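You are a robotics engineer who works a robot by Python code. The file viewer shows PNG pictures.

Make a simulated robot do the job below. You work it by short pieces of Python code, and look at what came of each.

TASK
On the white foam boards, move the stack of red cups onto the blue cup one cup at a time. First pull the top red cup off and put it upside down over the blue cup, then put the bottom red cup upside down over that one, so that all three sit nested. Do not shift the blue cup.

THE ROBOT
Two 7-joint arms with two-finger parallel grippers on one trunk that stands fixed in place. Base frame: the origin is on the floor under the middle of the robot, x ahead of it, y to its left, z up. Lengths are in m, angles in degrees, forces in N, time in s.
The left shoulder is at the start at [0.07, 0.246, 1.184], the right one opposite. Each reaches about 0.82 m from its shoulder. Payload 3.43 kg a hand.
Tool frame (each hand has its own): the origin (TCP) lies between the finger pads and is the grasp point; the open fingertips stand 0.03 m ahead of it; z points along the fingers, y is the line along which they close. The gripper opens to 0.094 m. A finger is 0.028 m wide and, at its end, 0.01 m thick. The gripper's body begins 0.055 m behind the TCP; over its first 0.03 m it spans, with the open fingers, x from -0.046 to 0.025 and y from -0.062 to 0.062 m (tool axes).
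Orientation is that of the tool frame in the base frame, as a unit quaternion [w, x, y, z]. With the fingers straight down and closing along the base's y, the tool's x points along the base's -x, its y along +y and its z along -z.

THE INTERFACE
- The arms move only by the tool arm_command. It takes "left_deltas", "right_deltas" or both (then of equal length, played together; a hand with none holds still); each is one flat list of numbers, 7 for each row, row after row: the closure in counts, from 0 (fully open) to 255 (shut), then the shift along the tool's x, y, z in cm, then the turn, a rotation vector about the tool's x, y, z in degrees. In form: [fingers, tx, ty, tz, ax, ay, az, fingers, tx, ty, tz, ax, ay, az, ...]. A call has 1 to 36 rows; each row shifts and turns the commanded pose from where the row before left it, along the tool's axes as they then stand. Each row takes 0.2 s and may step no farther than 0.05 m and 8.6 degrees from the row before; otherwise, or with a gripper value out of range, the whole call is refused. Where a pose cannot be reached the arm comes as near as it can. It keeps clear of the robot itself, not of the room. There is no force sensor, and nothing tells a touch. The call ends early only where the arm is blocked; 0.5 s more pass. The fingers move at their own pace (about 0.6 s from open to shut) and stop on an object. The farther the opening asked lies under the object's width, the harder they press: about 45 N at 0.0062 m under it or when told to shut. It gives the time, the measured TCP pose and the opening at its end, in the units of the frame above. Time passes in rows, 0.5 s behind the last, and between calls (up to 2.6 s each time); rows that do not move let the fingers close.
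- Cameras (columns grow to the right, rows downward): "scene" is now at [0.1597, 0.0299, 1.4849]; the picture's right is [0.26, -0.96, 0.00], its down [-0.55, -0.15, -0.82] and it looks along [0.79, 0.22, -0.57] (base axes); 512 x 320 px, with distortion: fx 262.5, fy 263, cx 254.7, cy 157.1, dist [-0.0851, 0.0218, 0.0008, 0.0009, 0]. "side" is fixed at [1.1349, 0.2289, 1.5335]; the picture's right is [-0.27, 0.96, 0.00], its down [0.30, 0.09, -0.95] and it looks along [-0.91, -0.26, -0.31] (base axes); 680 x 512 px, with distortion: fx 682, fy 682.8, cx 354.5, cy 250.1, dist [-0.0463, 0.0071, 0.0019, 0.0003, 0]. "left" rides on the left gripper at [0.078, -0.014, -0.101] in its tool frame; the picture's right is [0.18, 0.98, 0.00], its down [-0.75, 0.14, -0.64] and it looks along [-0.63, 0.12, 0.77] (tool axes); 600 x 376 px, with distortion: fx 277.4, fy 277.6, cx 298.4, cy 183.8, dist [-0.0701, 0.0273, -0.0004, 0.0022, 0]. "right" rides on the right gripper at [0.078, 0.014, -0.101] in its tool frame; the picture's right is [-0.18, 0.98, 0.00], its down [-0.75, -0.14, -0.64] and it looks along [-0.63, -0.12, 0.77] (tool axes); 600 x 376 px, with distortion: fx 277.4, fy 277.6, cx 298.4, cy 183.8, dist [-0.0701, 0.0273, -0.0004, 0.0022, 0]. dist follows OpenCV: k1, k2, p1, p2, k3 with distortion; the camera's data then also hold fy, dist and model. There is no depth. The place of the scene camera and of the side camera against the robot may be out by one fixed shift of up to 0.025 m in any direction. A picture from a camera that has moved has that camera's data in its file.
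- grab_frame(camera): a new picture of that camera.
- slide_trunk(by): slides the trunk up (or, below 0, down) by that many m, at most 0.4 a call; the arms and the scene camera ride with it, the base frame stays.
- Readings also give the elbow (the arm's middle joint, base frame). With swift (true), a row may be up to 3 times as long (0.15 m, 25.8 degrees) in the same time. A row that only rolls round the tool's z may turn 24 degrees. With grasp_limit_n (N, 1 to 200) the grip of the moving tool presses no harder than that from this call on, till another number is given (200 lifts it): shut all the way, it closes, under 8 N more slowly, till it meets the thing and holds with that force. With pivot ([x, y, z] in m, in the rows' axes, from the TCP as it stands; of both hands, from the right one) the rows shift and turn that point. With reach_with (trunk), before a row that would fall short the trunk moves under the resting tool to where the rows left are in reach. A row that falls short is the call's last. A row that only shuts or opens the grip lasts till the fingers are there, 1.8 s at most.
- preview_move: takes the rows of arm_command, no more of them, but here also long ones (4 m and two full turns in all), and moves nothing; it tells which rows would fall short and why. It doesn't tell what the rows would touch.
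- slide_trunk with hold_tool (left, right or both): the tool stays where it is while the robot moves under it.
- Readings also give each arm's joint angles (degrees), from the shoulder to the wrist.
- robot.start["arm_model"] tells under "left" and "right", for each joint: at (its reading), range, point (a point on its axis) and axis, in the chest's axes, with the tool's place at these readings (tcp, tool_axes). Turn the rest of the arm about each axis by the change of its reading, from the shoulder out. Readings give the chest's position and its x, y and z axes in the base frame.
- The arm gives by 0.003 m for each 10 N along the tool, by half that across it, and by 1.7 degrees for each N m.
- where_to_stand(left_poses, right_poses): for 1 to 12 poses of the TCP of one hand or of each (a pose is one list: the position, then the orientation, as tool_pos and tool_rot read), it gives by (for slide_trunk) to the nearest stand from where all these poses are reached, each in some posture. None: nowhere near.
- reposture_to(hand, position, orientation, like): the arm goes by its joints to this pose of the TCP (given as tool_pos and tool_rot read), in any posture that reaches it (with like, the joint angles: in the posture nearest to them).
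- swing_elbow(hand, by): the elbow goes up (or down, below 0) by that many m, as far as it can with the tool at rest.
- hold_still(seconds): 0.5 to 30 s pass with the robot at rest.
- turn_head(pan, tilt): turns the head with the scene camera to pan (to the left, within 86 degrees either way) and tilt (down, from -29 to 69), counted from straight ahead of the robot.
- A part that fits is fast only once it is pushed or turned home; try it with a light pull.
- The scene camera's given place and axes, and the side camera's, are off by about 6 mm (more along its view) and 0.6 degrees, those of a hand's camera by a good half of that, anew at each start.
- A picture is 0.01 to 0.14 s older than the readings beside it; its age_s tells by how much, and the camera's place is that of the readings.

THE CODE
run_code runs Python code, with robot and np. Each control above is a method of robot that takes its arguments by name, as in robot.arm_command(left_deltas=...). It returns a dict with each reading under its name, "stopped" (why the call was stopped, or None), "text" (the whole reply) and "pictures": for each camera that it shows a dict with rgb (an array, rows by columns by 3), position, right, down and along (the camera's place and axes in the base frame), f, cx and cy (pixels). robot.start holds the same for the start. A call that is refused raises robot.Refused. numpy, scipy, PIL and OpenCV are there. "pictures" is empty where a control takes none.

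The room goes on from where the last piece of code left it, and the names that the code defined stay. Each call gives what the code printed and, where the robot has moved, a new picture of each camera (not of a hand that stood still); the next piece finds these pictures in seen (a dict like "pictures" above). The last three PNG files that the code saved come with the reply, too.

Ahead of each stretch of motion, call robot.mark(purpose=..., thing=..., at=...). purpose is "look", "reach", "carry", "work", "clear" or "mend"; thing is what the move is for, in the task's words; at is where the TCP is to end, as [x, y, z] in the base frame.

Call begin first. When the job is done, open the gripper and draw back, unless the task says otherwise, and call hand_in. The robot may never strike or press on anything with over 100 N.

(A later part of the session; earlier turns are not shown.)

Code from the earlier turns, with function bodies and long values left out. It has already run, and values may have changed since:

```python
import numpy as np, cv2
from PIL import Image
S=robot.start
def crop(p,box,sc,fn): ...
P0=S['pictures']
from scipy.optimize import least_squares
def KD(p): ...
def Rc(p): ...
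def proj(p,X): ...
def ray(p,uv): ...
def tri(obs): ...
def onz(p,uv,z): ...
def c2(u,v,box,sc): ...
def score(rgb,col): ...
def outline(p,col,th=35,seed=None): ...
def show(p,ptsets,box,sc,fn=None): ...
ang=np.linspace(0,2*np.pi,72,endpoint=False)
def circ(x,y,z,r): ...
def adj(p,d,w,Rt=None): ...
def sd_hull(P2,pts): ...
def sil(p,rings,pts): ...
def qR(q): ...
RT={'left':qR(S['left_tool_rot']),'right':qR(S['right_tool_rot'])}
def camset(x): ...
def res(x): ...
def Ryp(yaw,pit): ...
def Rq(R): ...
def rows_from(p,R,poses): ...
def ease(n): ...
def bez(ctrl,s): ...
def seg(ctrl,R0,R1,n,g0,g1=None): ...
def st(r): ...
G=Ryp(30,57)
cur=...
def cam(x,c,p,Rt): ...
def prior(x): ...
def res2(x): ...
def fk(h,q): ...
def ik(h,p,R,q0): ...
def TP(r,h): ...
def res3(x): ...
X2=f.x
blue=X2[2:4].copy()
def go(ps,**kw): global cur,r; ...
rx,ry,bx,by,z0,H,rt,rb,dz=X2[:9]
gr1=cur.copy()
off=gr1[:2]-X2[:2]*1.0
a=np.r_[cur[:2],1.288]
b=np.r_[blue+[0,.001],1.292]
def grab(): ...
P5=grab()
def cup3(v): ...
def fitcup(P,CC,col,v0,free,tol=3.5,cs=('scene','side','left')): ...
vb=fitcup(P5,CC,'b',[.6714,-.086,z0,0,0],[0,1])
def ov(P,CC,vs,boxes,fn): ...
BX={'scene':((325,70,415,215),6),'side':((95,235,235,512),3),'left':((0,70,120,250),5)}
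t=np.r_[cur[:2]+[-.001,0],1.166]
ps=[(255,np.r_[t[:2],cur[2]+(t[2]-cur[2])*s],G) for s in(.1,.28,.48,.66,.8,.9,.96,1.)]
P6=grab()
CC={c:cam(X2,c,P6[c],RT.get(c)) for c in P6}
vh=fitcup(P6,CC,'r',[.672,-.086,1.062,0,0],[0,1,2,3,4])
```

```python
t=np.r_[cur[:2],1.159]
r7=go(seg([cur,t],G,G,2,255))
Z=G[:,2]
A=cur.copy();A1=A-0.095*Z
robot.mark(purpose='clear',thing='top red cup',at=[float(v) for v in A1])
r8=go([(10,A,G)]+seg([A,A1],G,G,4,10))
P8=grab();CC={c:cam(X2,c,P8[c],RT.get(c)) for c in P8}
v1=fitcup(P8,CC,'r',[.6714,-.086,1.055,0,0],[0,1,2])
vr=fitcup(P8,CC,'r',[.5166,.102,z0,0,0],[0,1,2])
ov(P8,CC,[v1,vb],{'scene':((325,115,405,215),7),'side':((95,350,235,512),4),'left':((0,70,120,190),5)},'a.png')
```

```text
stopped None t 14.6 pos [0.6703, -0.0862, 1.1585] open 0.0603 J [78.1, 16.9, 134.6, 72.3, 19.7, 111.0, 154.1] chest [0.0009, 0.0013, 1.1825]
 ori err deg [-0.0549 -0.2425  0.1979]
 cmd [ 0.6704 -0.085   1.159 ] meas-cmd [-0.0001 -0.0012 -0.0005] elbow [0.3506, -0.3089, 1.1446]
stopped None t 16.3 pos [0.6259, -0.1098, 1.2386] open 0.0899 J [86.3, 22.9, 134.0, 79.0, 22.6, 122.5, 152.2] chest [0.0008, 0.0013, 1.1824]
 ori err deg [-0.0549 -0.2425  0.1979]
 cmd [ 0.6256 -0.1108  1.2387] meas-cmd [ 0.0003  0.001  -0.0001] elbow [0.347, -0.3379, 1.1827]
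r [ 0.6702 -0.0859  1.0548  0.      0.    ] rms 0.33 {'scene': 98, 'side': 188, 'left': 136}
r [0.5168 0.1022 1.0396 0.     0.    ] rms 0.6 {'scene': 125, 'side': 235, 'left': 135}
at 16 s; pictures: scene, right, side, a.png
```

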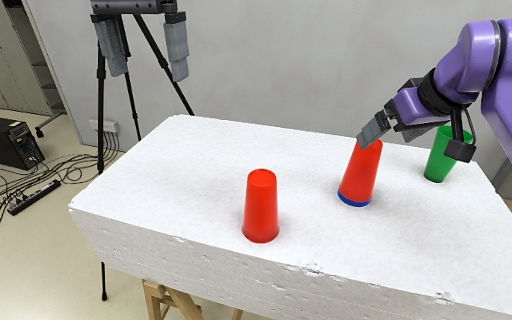

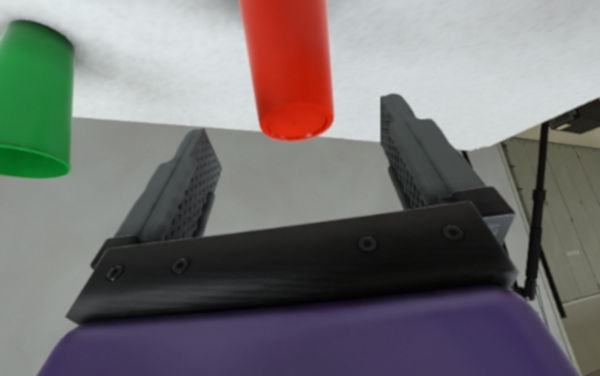

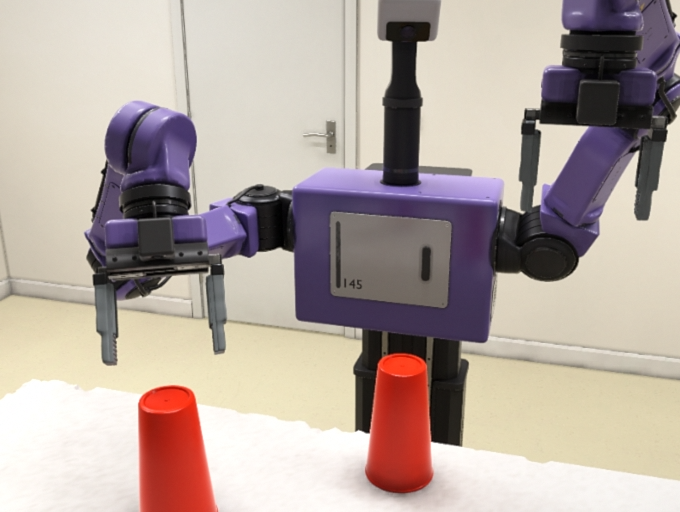

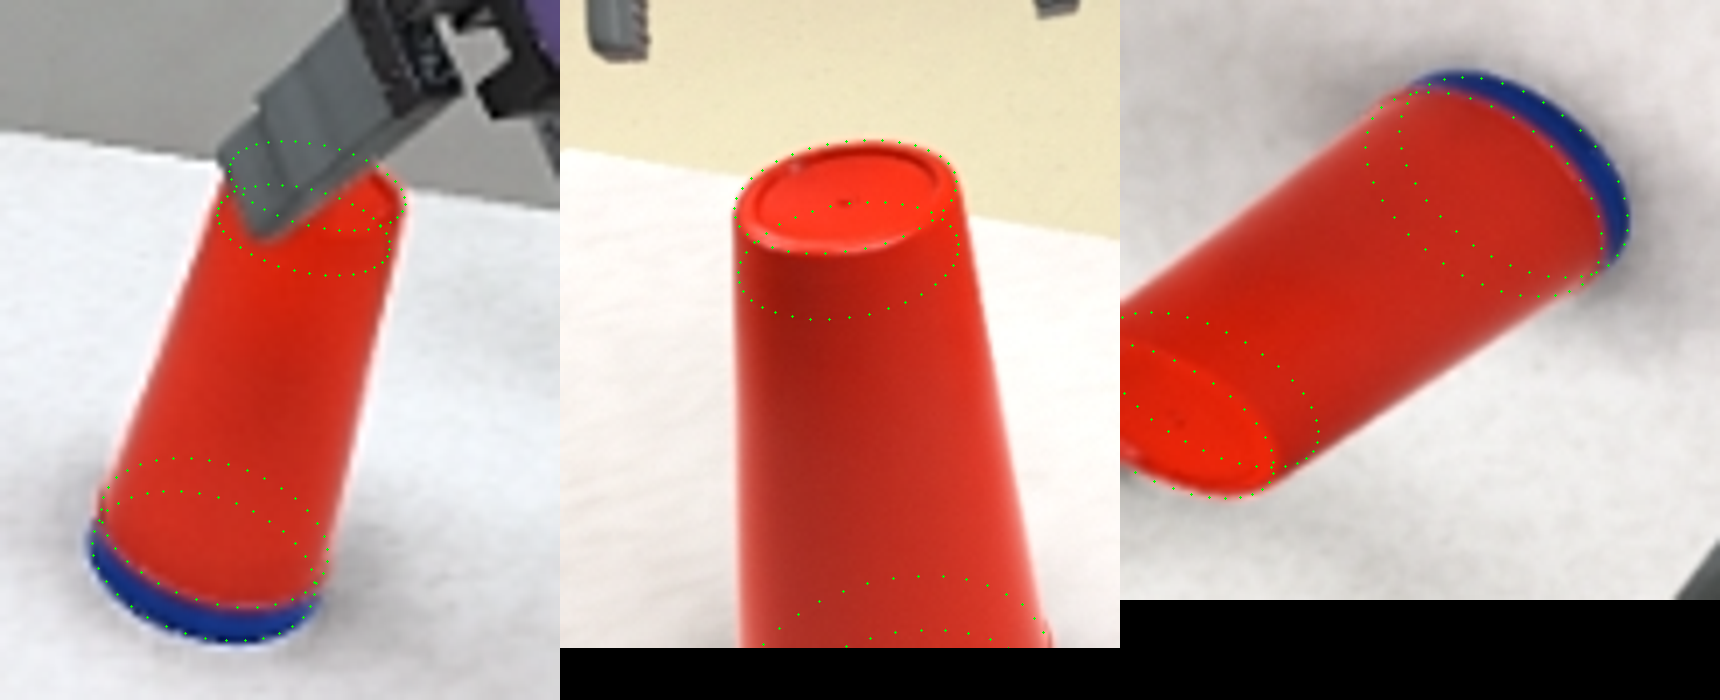

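```python
g2=np.array([.5168,.1030,1.1433])
B1=g2-0.06*Z
ps=[(10,bez([cur,(cur+g2-.13*Z)/2+[0,0,.003],g2-0.13*Z,B1],s),G) for s in(.06,.15,.25,.36,.48,.61,.75,.88,1.)]+[(gg,B1+(g2-B1)*s,G) for gg,s in((10,.38),(20,.7),(30,.92),(40,1.))]
def clear(ps,cups):
    pts=np.array([[x,sy*y,z] for x in(-.014,0,.014) for sy in(-1,1) for y in(.040,.045,.057) for z in(.03,.015,0,-.02,-.05)]+[[x,y,-.055] for x in np.linspace(-.046,.025,8) for y in np.linspace(-.06,.06,13)])
    pp=[cur]+[p[1] for p in ps];out=[]
    for a,b in zip(pp[:-1],pp[1:]):
        m=1
        for s in np.linspace(0,1,6):
            W=a+(b-a)*s+pts@G.T
            for x,y,top in cups:
                rr=np.hypot(W[:,0]-x,W[:,1]-y)-(rt+np.clip(top-W[:,2],0,H)*(rb-rt)/H);dzz=W[:,2]-top
                m=min(m,np.where((rr>0)&(dzz>0),np.hypot(rr,dzz),np.maximum(rr,dzz)).min())
        out.append(m)
    return np.array(out)
cl=clear(ps,[(.6702,-.086,1.189),(.5168,.1022,1.173)]);print(cl)
print(np.linalg.norm(np.array(rows_from(cur,G,ps)).reshape(-1,7)[:,1:4],axis=1))
if cl.min()>.006:
    robot.mark(purpose='reach',thing='bottom red cup',at=[float(v) for v in g2])
    r9=go(ps)
```

```text
[0.0323 0.0323 0.0364 0.0476 0.0433 0.0377 0.0318 0.0244 0.0151 0.0126 0.0106 0.0094 0.0093]
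[2.2223 3.2933 3.5395 3.6592 3.6047 3.3387 2.8886 2.2275 2.2085 2.28   1.92   1.32   0.48  ]
stopped None t 19.4 pos [0.5177, 0.1031, 1.142] open 0.0792 J [72.1, -1.6, 127.7, 91.3, -2.7, 128.5, 172.6] chest [0.0011, 0.0015, 1.1821]
 ori err deg [-0.1664 -0.1249  0.0403]
 cmd [0.5168 0.103  1.1433] meas-cmd [ 0.0009  0.0001 -0.0013] elbow [0.3522, -0.2167, 1.1101]
at 19 s; pictures: scene, right, side
```

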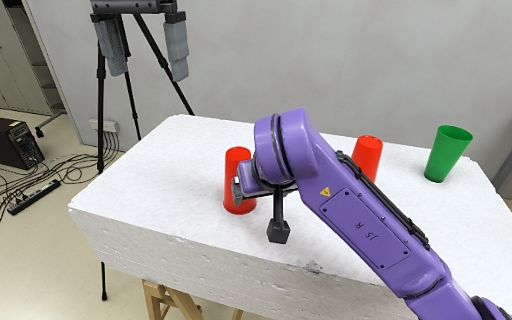

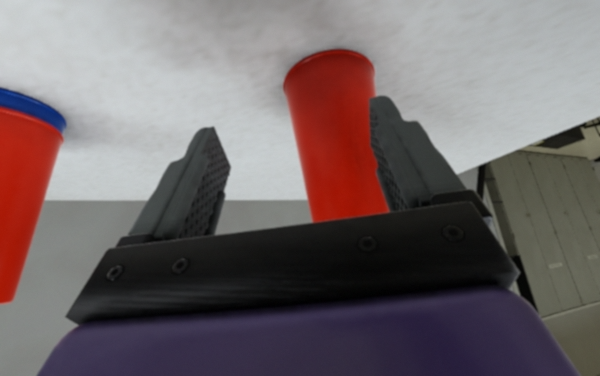

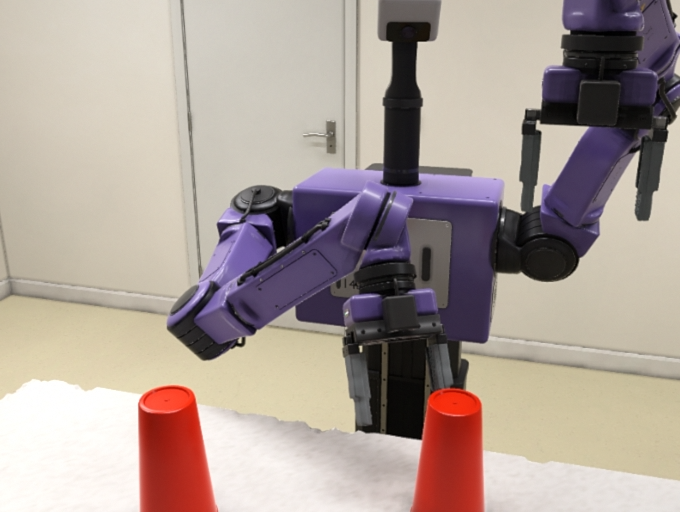

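```python
P9=grab();CC={c:cam(X2,c,P9[c],RT.get(c)) for c in P9}
T=tri([(CC['scene'],(238,153)),(CC['side'],(455,402))]);print(T)
vr=fitcup(P9,CC,'r',[T[0][0],T[0][1],z0,0,0],[0,1,2])
print('moved',vr[:2]-[.5168,.1022])
v1b=fitcup(P9,CC,'r',[.6702,-.086,1.055,0,0],[0,1,2],cs=('side','left'))
show(P9['left'],[(proj(CC['left'],cup3(v))[::2],(0,255,0)) for v in(vr,v1b)],(0,0,600,376),2,'a.png')
ov(P9,CC,[vr],{'scene':((205,135,295,230),7),'side':((340,320,500,512),4)},'b.png')
print(S['left_tool_pos'],r9['left_tool_pos'])
```

```text
(array([0.5768, 0.1657, 1.1719]), [array([-0.0001,  0.0005,  0.0001]), array([ 0.0001, -0.0005, -0.0001])])
r [0.5747 0.1652 1.0388 0.     0.    ] rms 0.55 {'side': 184, 'left': 114}
moved [0.0579 0.063 ]
r [ 0.6699 -0.0858  1.0551  0.      0.    ] rms 0.35 {'side': 191, 'left': 136}
[0.4882, 0.2673, 1.3765] [0.4884, 0.2676, 1.3763]
at 19 s; pictures: a.png, b.png
```

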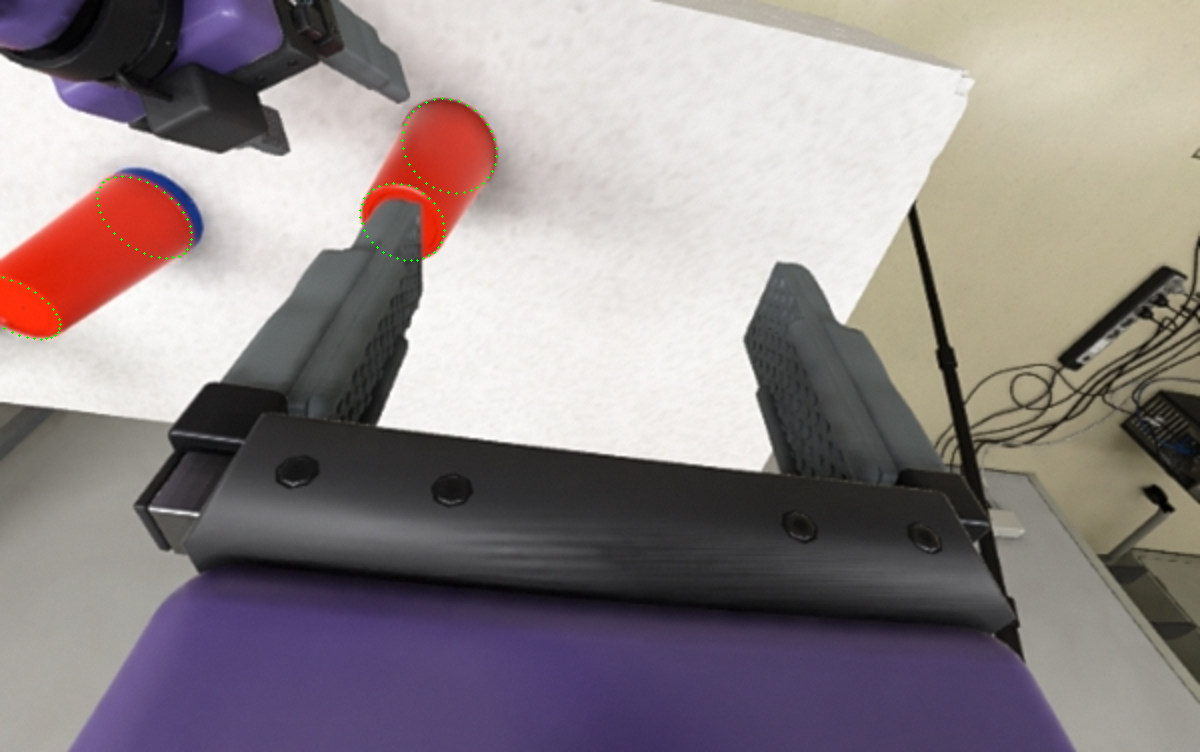

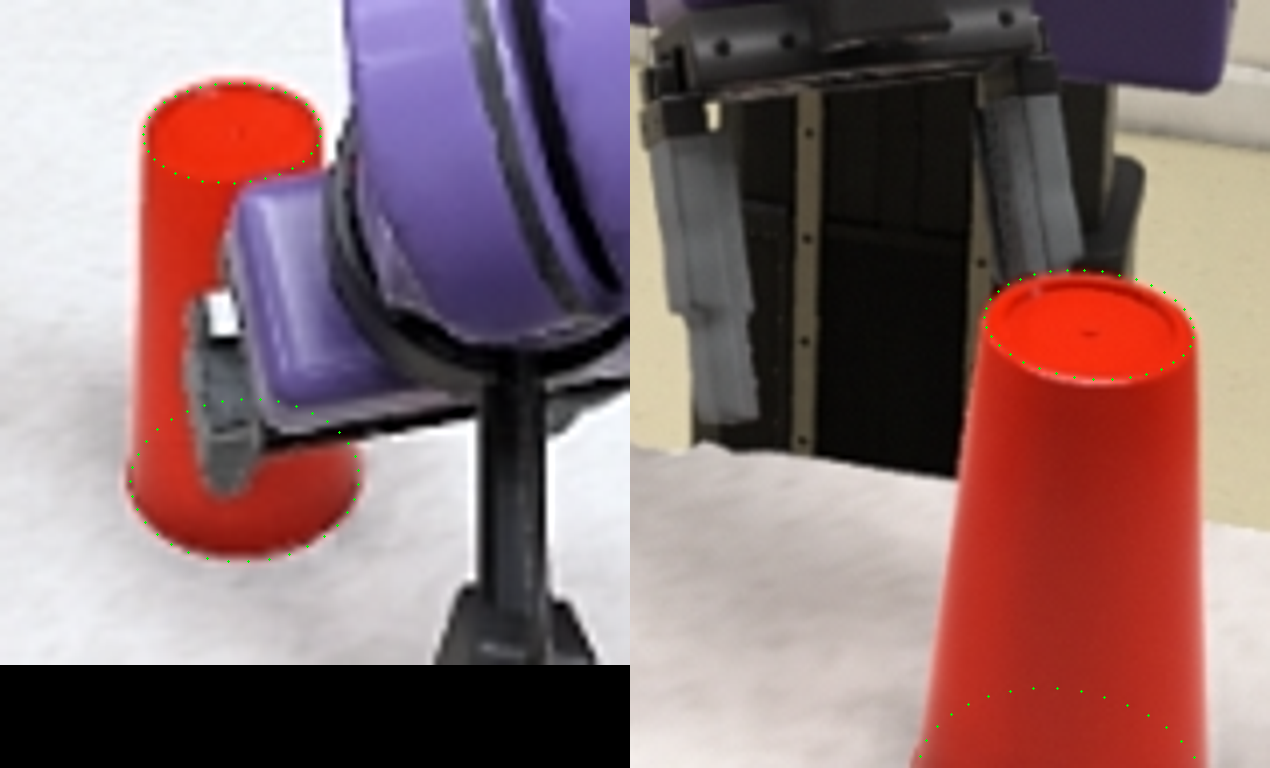

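```python
pr=robot.grab_frame(camera='right')['pictures']['right']
P9b=grab();P9b['right']=pr
CC={c:cam(X2,c,P9b[c],{'left':RT['left'],'right':G}.get(c)) for c in P9b}
pts={'scene':outline(P9b['scene'],'r',40,(238,153)),'side':outline(P9b['side'],'r',40,(450,450)),'left':outline(P9b['left'],'r',40,(225,75)),'right':outline(pr,'r',40,(335,120))}
v=np.array([.5755,.1654,z0,0,0])
sel={c:q[np.abs(sd_hull(proj(CC[c],cup3(v)),q)-.5)<2] for c,q in pts.items()}
s=least_squares(lambda u:np.concatenate([(sd_hull(proj(CC[c],cup3(np.r_[u,0,0])),q)-.5)*np.sqrt(100/len(q)) for c,q in sel.items()]),v[:3],x_scale=.01,loss='cauchy',f_scale=.5)
print(s.x,{c:len(q) for c,q in sel.items()});red2=s.x[:2]
F=np.array([np.cos(np.radians(30)),.5,0]);L=G[:,1]
g3=np.r_[red2+[0,.0005],1.1433]
d=g3-cur;print(d@F,d@L)
ps=[(gg,bez([cur,cur+(d@L)*L*.9+.012*F,g3-.04*F,g3],s),G) for gg,s in((0,.12),(0,.32),(0,.55),(10,.76),(25,.92),(40,1.))]
print(clear(ps,[(red2[0],red2[1],1.173)]))
b2=np.r_[.6699+.0003,-.0858+.001,1.293]
up=[(255,bez([g3,g3+[0,0,.13],np.r_[(g3[:2]*.6+b2[:2]*.4),1.335],np.r_[b2[:2],1.35],b2+[0,0,0.0]],s),G) for s in ease(12)]
print(robot.preview_move(right_deltas=rows_from(cur,G,ps+up))['text'])
```

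```text
[0.5745 0.1654 1.039 ] {'scene': 89, 'side': 185, 'left': 115, 'right': 185}
0.08143414274048695 0.025625590586892844
[0.024  0.0191 0.0127 0.0103 0.0096 0.0093]
every row is in reach
at 19 s; pictures: scene, side
```

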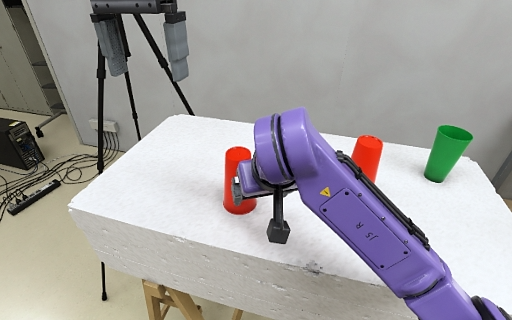

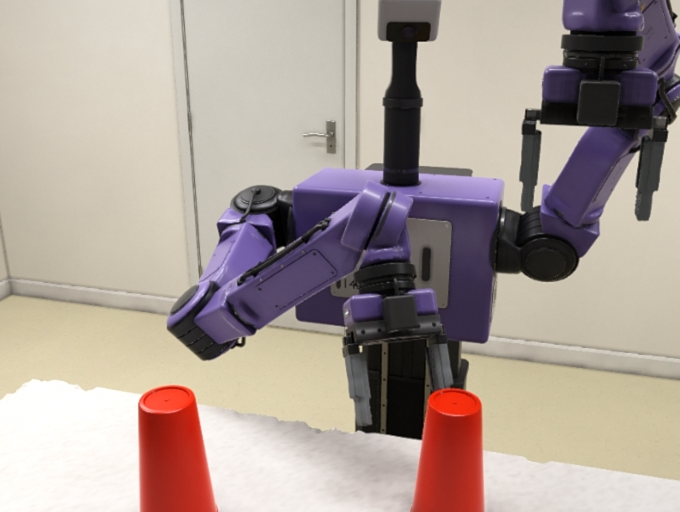

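```python
robot.mark(purpose='mend',thing='bottom red cup',at=[float(v) for v in g3])
r10=go(ps)
```

```text
stopped None t 21.2 pos [0.5747, 0.1666, 1.1417] open 0.0791 J [77.1, -17.1, 131.8, 63.0, -2.5, 114.7, 171.0] chest [0.0011, 0.0016, 1.1821]
 ori err deg [-0.0941  0.1556 -0.046 ]
 cmd [0.5745 0.1659 1.1433] meas-cmd [ 0.0002  0.0007 -0.0016] elbow [0.3358, -0.1412, 1.142]
at 21 s; pictures: scene, right, side
```

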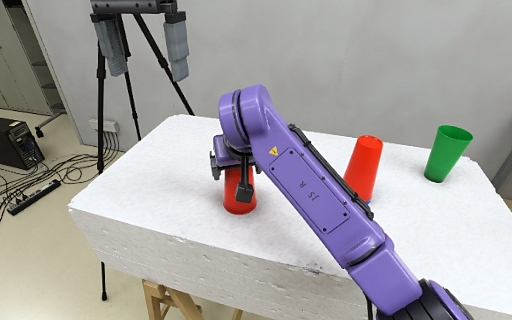

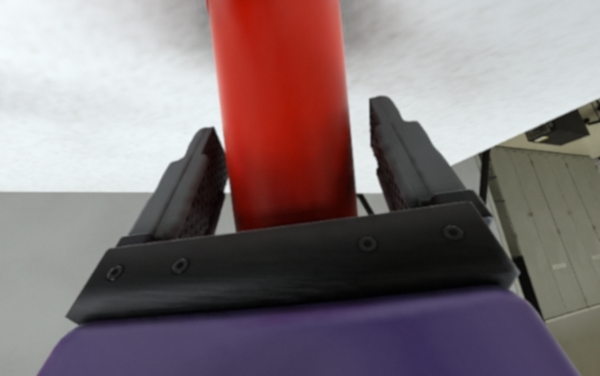

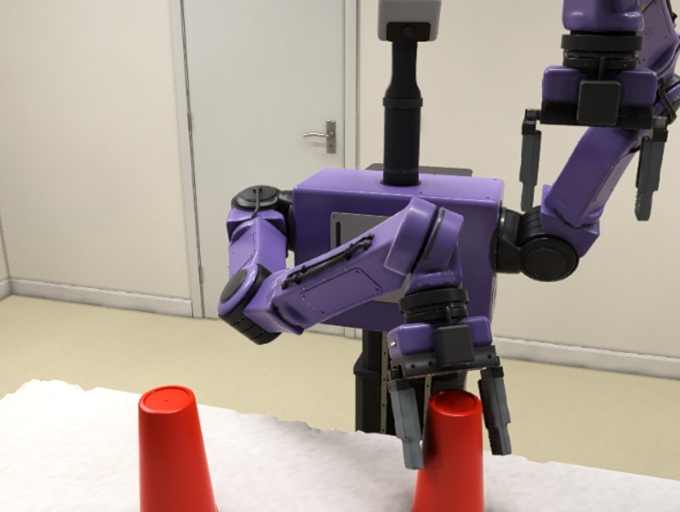

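```python
robot.mark(purpose='reach',thing='bottom red cup',at=[float(v) for v in cur])
b2=np.r_[.6695,-.0850,1.308]
ctrl=[g3,g3+[0,-.005,.09],np.r_[(g3[:2]*.55+b2[:2]*.45),1.335],np.r_[b2[:2],1.35],b2]
up=[(255,bez(ctrl,s),G) for s in ease(12)]
dense=np.array([bez(ctrl,s) for s in np.linspace(0,1,200)])
hd=np.linalg.norm(dense[:,:2]-[.6699,-.0858],axis=1)-.037-.025;vd=dense[:,2]-.1046-1.189
print('rim clearance',np.maximum(hd,vd).min())
hand=np.array([[x,y,z] for x in(-.046,0,.04) for y in(-.062,0,.062) for z in(.03,-.055,-.1,-.15,-.2,-.25)])@G.T
lf=np.array([[x,.208,z] for x in(.47,.49,.51) for z in np.linspace(1.345,1.55,15)])
print('left hand gap',min(np.linalg.norm((p+hand)[:,None]-lf[None],axis=2).min() for p in dense))
print(np.linalg.norm(np.array(rows_from(cur,G,up)).reshape(-1,7)[:,1:4],axis=1))
r11=go([(255,cur,G),(255,cur,G)],grasp_limit_n=8)
if .057<r11['right_opening']<.063:
    robot.mark(purpose='carry',thing='bottom red cup',at=[float(b2[0]),float(b2[1]),1.176])
    r12=go(up)
    P12=grab();CC={c:cam(X2,c,P12[c],RT.get(c)) for c in P12}
    vh=fitcup(P12,CC,'r',[.670,-.086,1.2035,0,0],[0,1,2,3,4])
    v1c=fitcup(P12,CC,'r',[.670,-.086,1.055,0,0],[0,1,2])
    ov(P12,CC,[vh,v1c],{'scene':((325,60,415,215),6),'side':((95,215,235,512),3),'left':((0,70,120,250),5)},'a.png')
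```

```text
rim clearance 0.014399999999999968
left hand gap 0.021937642163460832
[1.887  2.6475 3.3917 4.058  4.5284 4.6811 4.4414 3.8183 2.9207 1.9542 1.1896 0.8051]
stopped None t 22.9 pos [0.5757, 0.1655, 1.1416] open 0.0601 J [77.2, -17.2, 131.9, 62.7, -2.5, 114.5, 171.0] chest [0.001, 0.0015, 1.1821]
 ori err deg [-0.0941  0.1556 -0.046 ]
 cmd [0.5745 0.1659 1.1433] meas-cmd [ 0.0012 -0.0004 -0.0017] elbow [0.3392, -0.139, 1.1428]
stopped None t 25.7 pos [0.6707, -0.0848, 1.3072] open 0.0601 J [101.7, 9.2, 131.1, 48.8, 24.2, 119.4, 144.2] chest [0.0011, -0.0004, 1.1846]
 ori err deg [-0.0941  0.1556 -0.046 ]
 cmd [ 0.6695 -0.085   1.308 ] meas-cmd [ 0.0012  0.0002 -0.0008] elbow [0.3508, -0.2691, 1.2639]
r [ 0.6708 -0.0845  1.2023 -0.0024 -0.0008] rms 0.55 {'scene': 75, 'side': 195, 'left': 31}
r [ 0.6697 -0.0861  1.0557  0.      0.    ] rms 0.33 {'scene': 94, 'side': 146, 'left': 117}
at 26 s; pictures: scene, right, side, a.png
```

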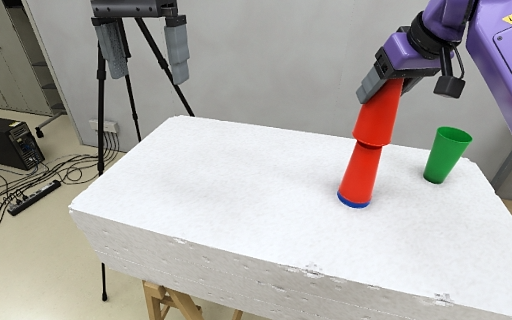

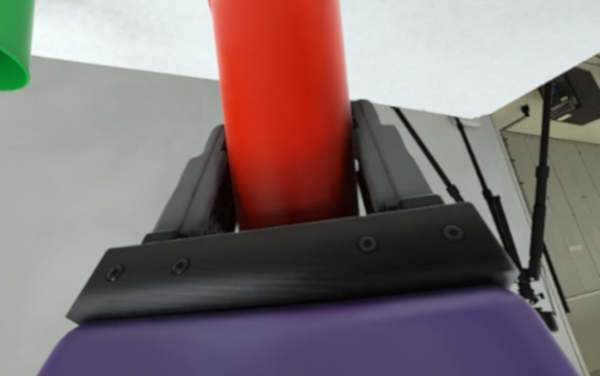

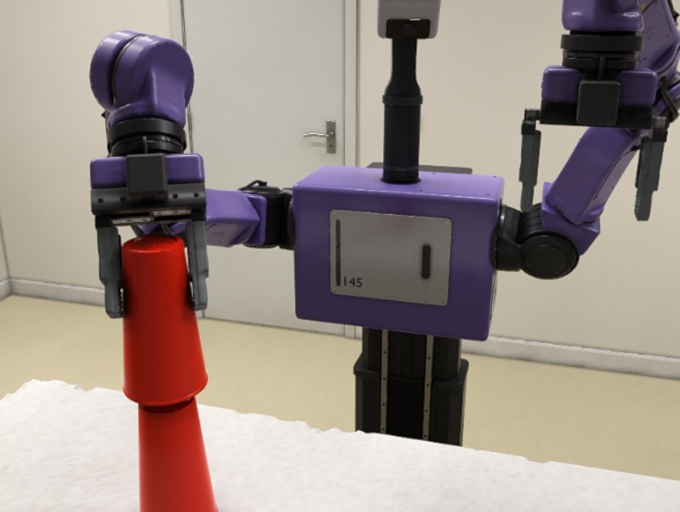

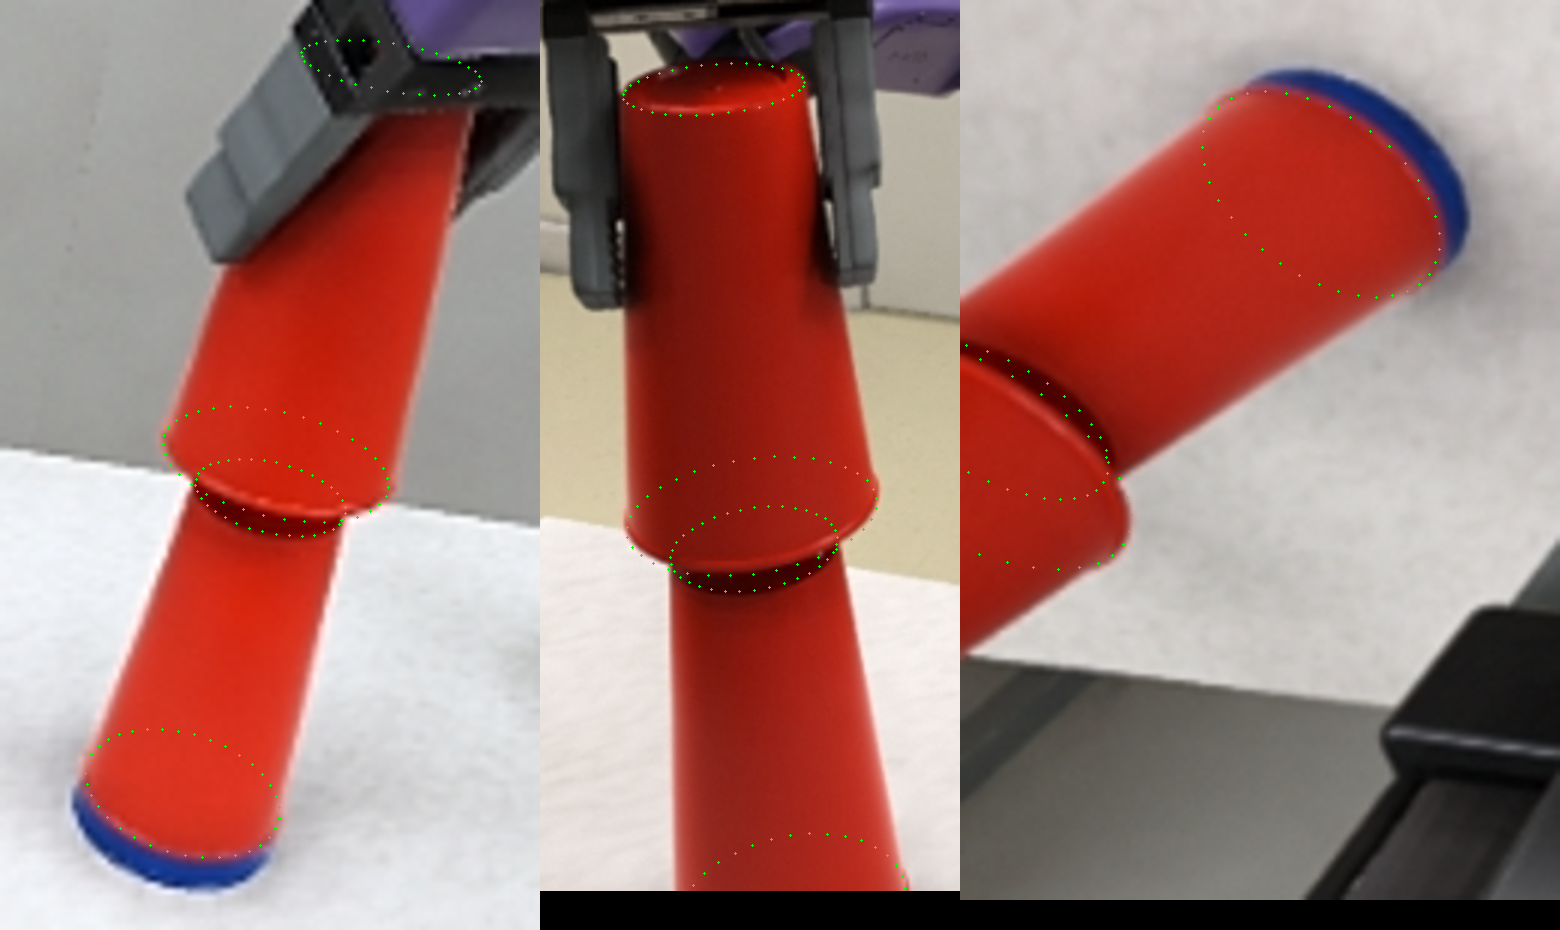

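```python
t=np.r_[cur[:2]+[.0013,-.001],1.176]
ps=[(255,np.r_[t[:2],cur[2]+(t[2]-cur[2])*s],G) for s in(.1,.27,.46,.63,.77,.87,.935,.975,1.)]
r13=go(ps)
P13=grab();CC={c:cam(X2,c,P13[c],RT.get(c)) for c in P13}
vh=fitcup(P13,CC,'r',[.670,-.086,1.071,0,0],[0,1,2],tol=1.5)
ov(P13,CC,[vh,vb],{'scene':((325,115,405,215),7),'side':((95,330,235,512),4),'left':((0,70,120,190),5)},'a.png')
```

```text
stopped None t 27.9 pos [0.67, -0.0864, 1.1757] open 0.0602 J [81.0, 17.6, 132.4, 71.3, 22.6, 111.1, 154.7] chest [0.0008, -0.0003, 1.1846]
 ori err deg [-0.0573  0.0181 -0.026 ]
 cmd [ 0.6708 -0.086   1.176 ] meas-cmd [-0.0008 -0.0004 -0.0003] elbow [0.3502, -0.311, 1.1624]
r [ 0.6697 -0.0864  1.0692  0.      0.    ] rms 0.58 {'scene': 49, 'side': 148, 'left': 53}
at 28 s; pictures: scene, right, side, a.png
```

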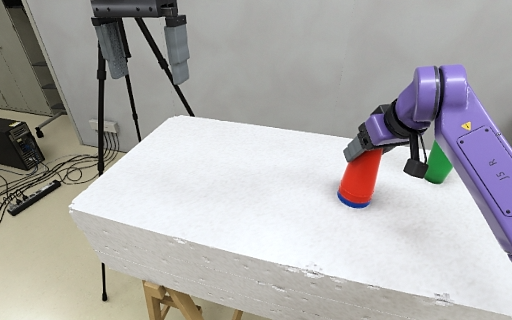

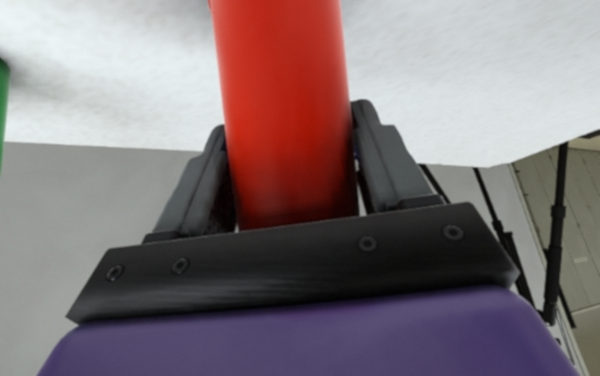

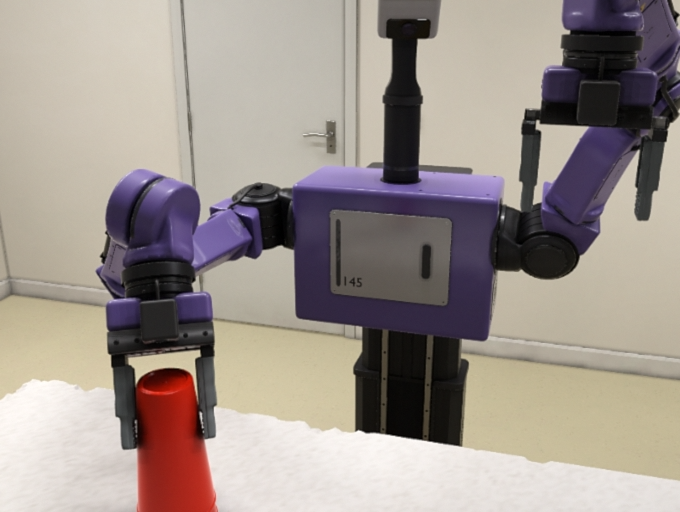

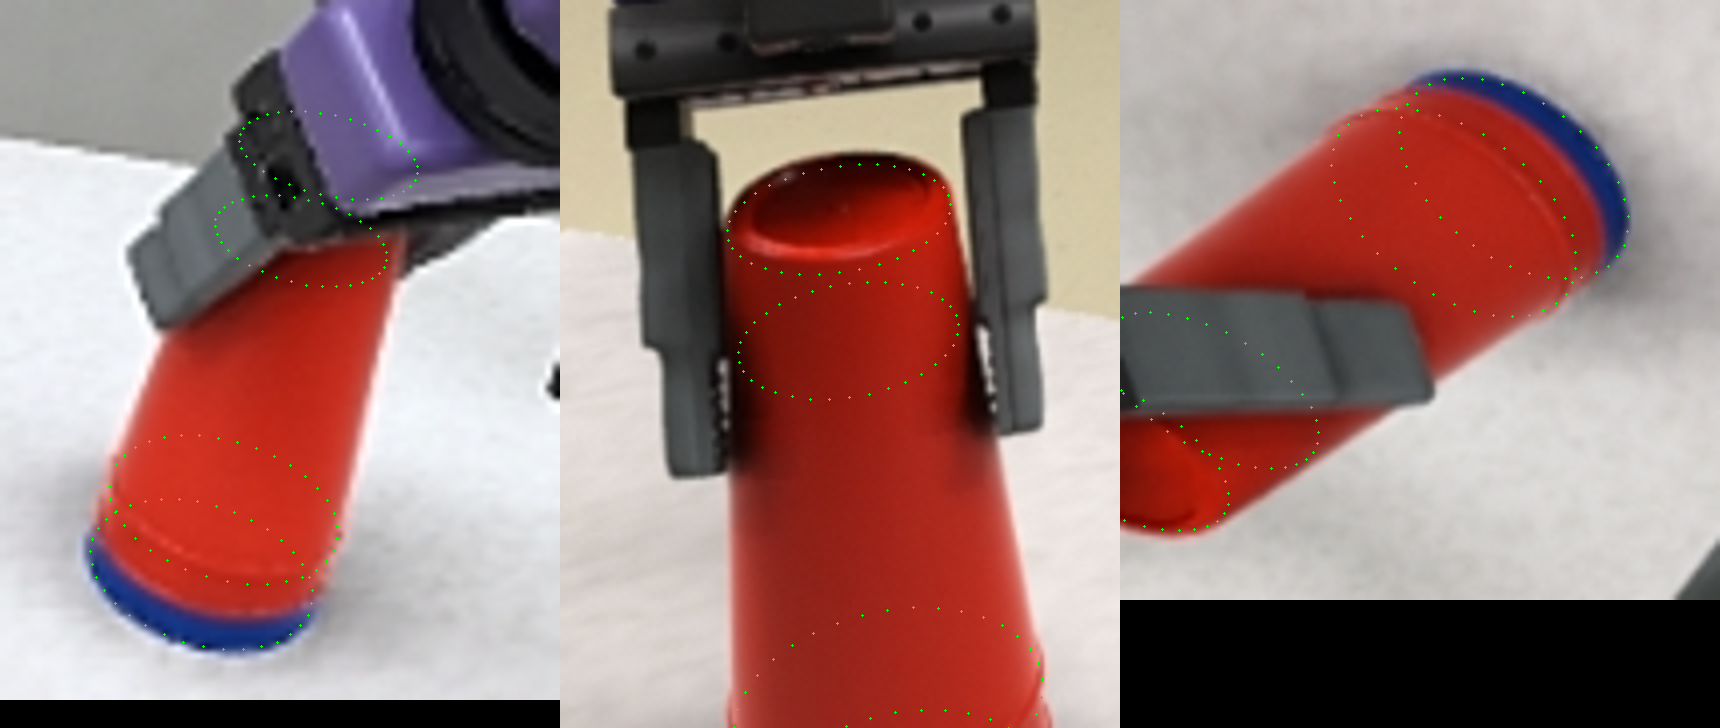

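```python
A=cur.copy();A1=A-0.15*Z
robot.mark(purpose='clear',thing='bottom red cup',at=[float(v) for v in A1])
r14=go([(0,A,G)]+seg([A,A1],G,G,5,0))
P14=grab();CC={c:cam(X2,c,P14[c],RT.get(c)) for c in P14}
v2=fitcup(P14,CC,'r',[.670,-.086,1.071,0,0],[0,1,2],tol=1.5)
ov(P14,CC,[v2,vb],{'scene':((325,115,405,215),7),'side':((95,330,235,512),4),'left':((0,70,120,190),5)},'a.png')
Image.fromarray(np.hstack([show(P0['scene'],[],(320,110,490,220),4),show(P14['scene'],[],(320,110,490,220),4)])).save('b.png')
```

```text
stopped None t 29.9 pos [0.5988, -0.1276, 1.301] open 0.094 J [95.4, 26.0, 131.3, 78.1, 27.3, 128.4, 150.2] chest [0.0009, -0.0004, 1.1845]
 ori err deg [0.0489 0.0465 0.0055]
 cmd [ 0.6    -0.1268  1.3018] meas-cmd [-0.0012 -0.0008 -0.0008] elbow [0.335, -0.3525, 1.2284]
r [ 0.6701 -0.0861  1.0706  0.      0.    ] rms 0.43 {'scene': 93, 'side': 202, 'left': 91}
at 30 s; pictures: scene, right, side, a.png, b.png
```

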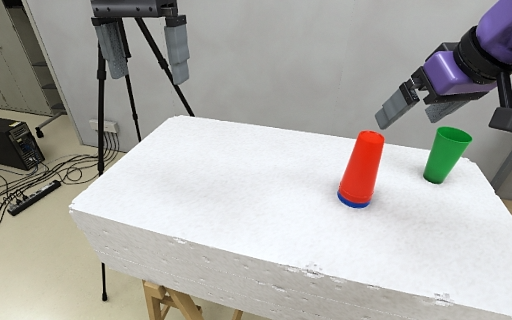

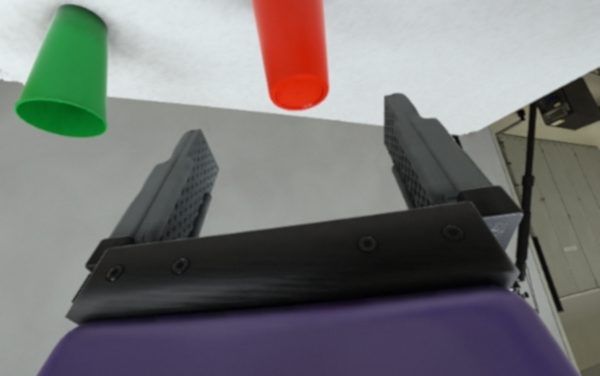

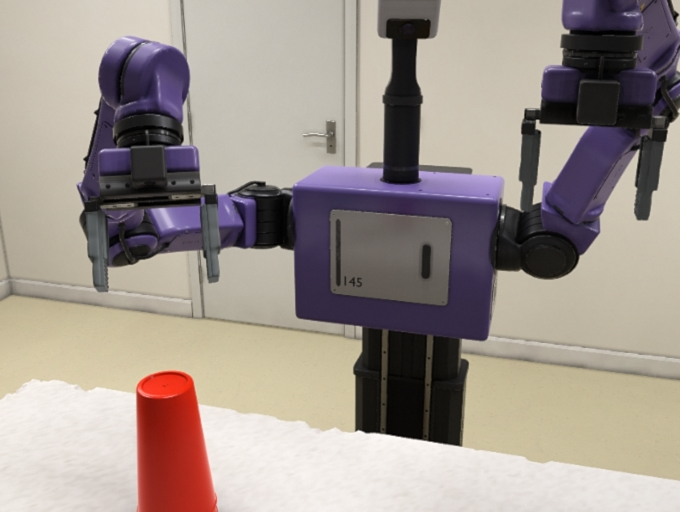

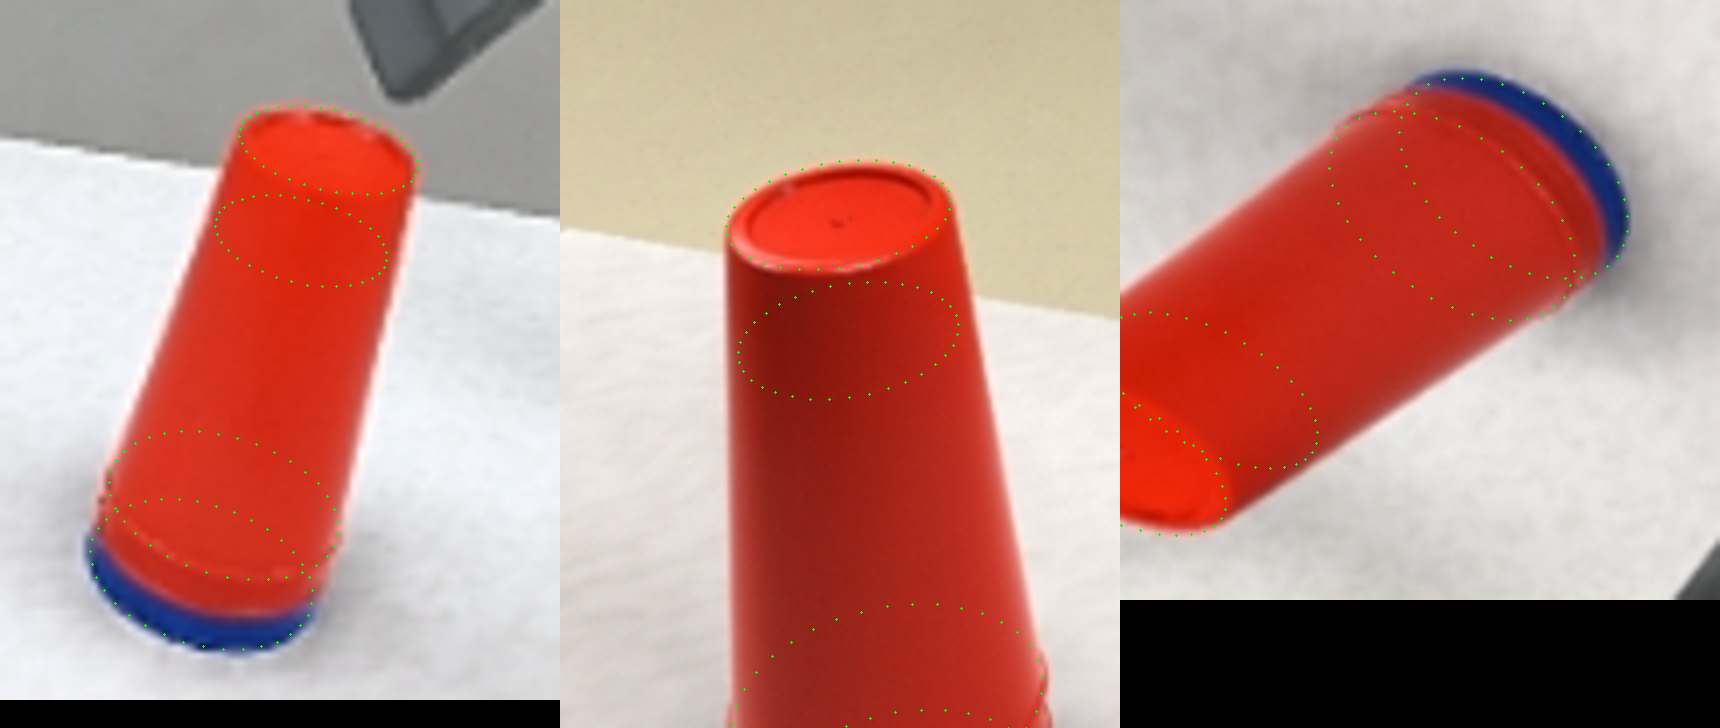

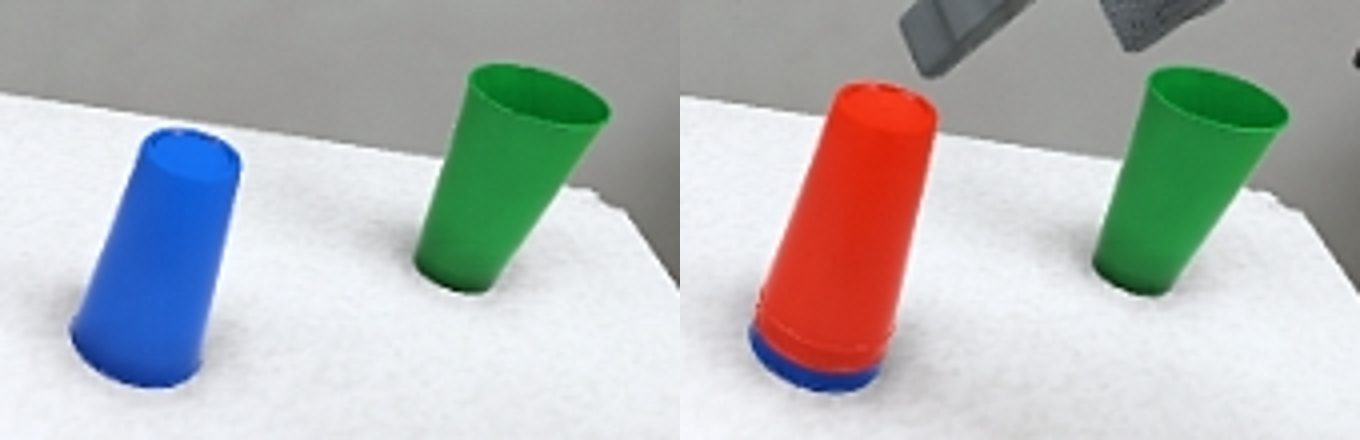

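Request:
hand_in()

```text
Handed in.
```

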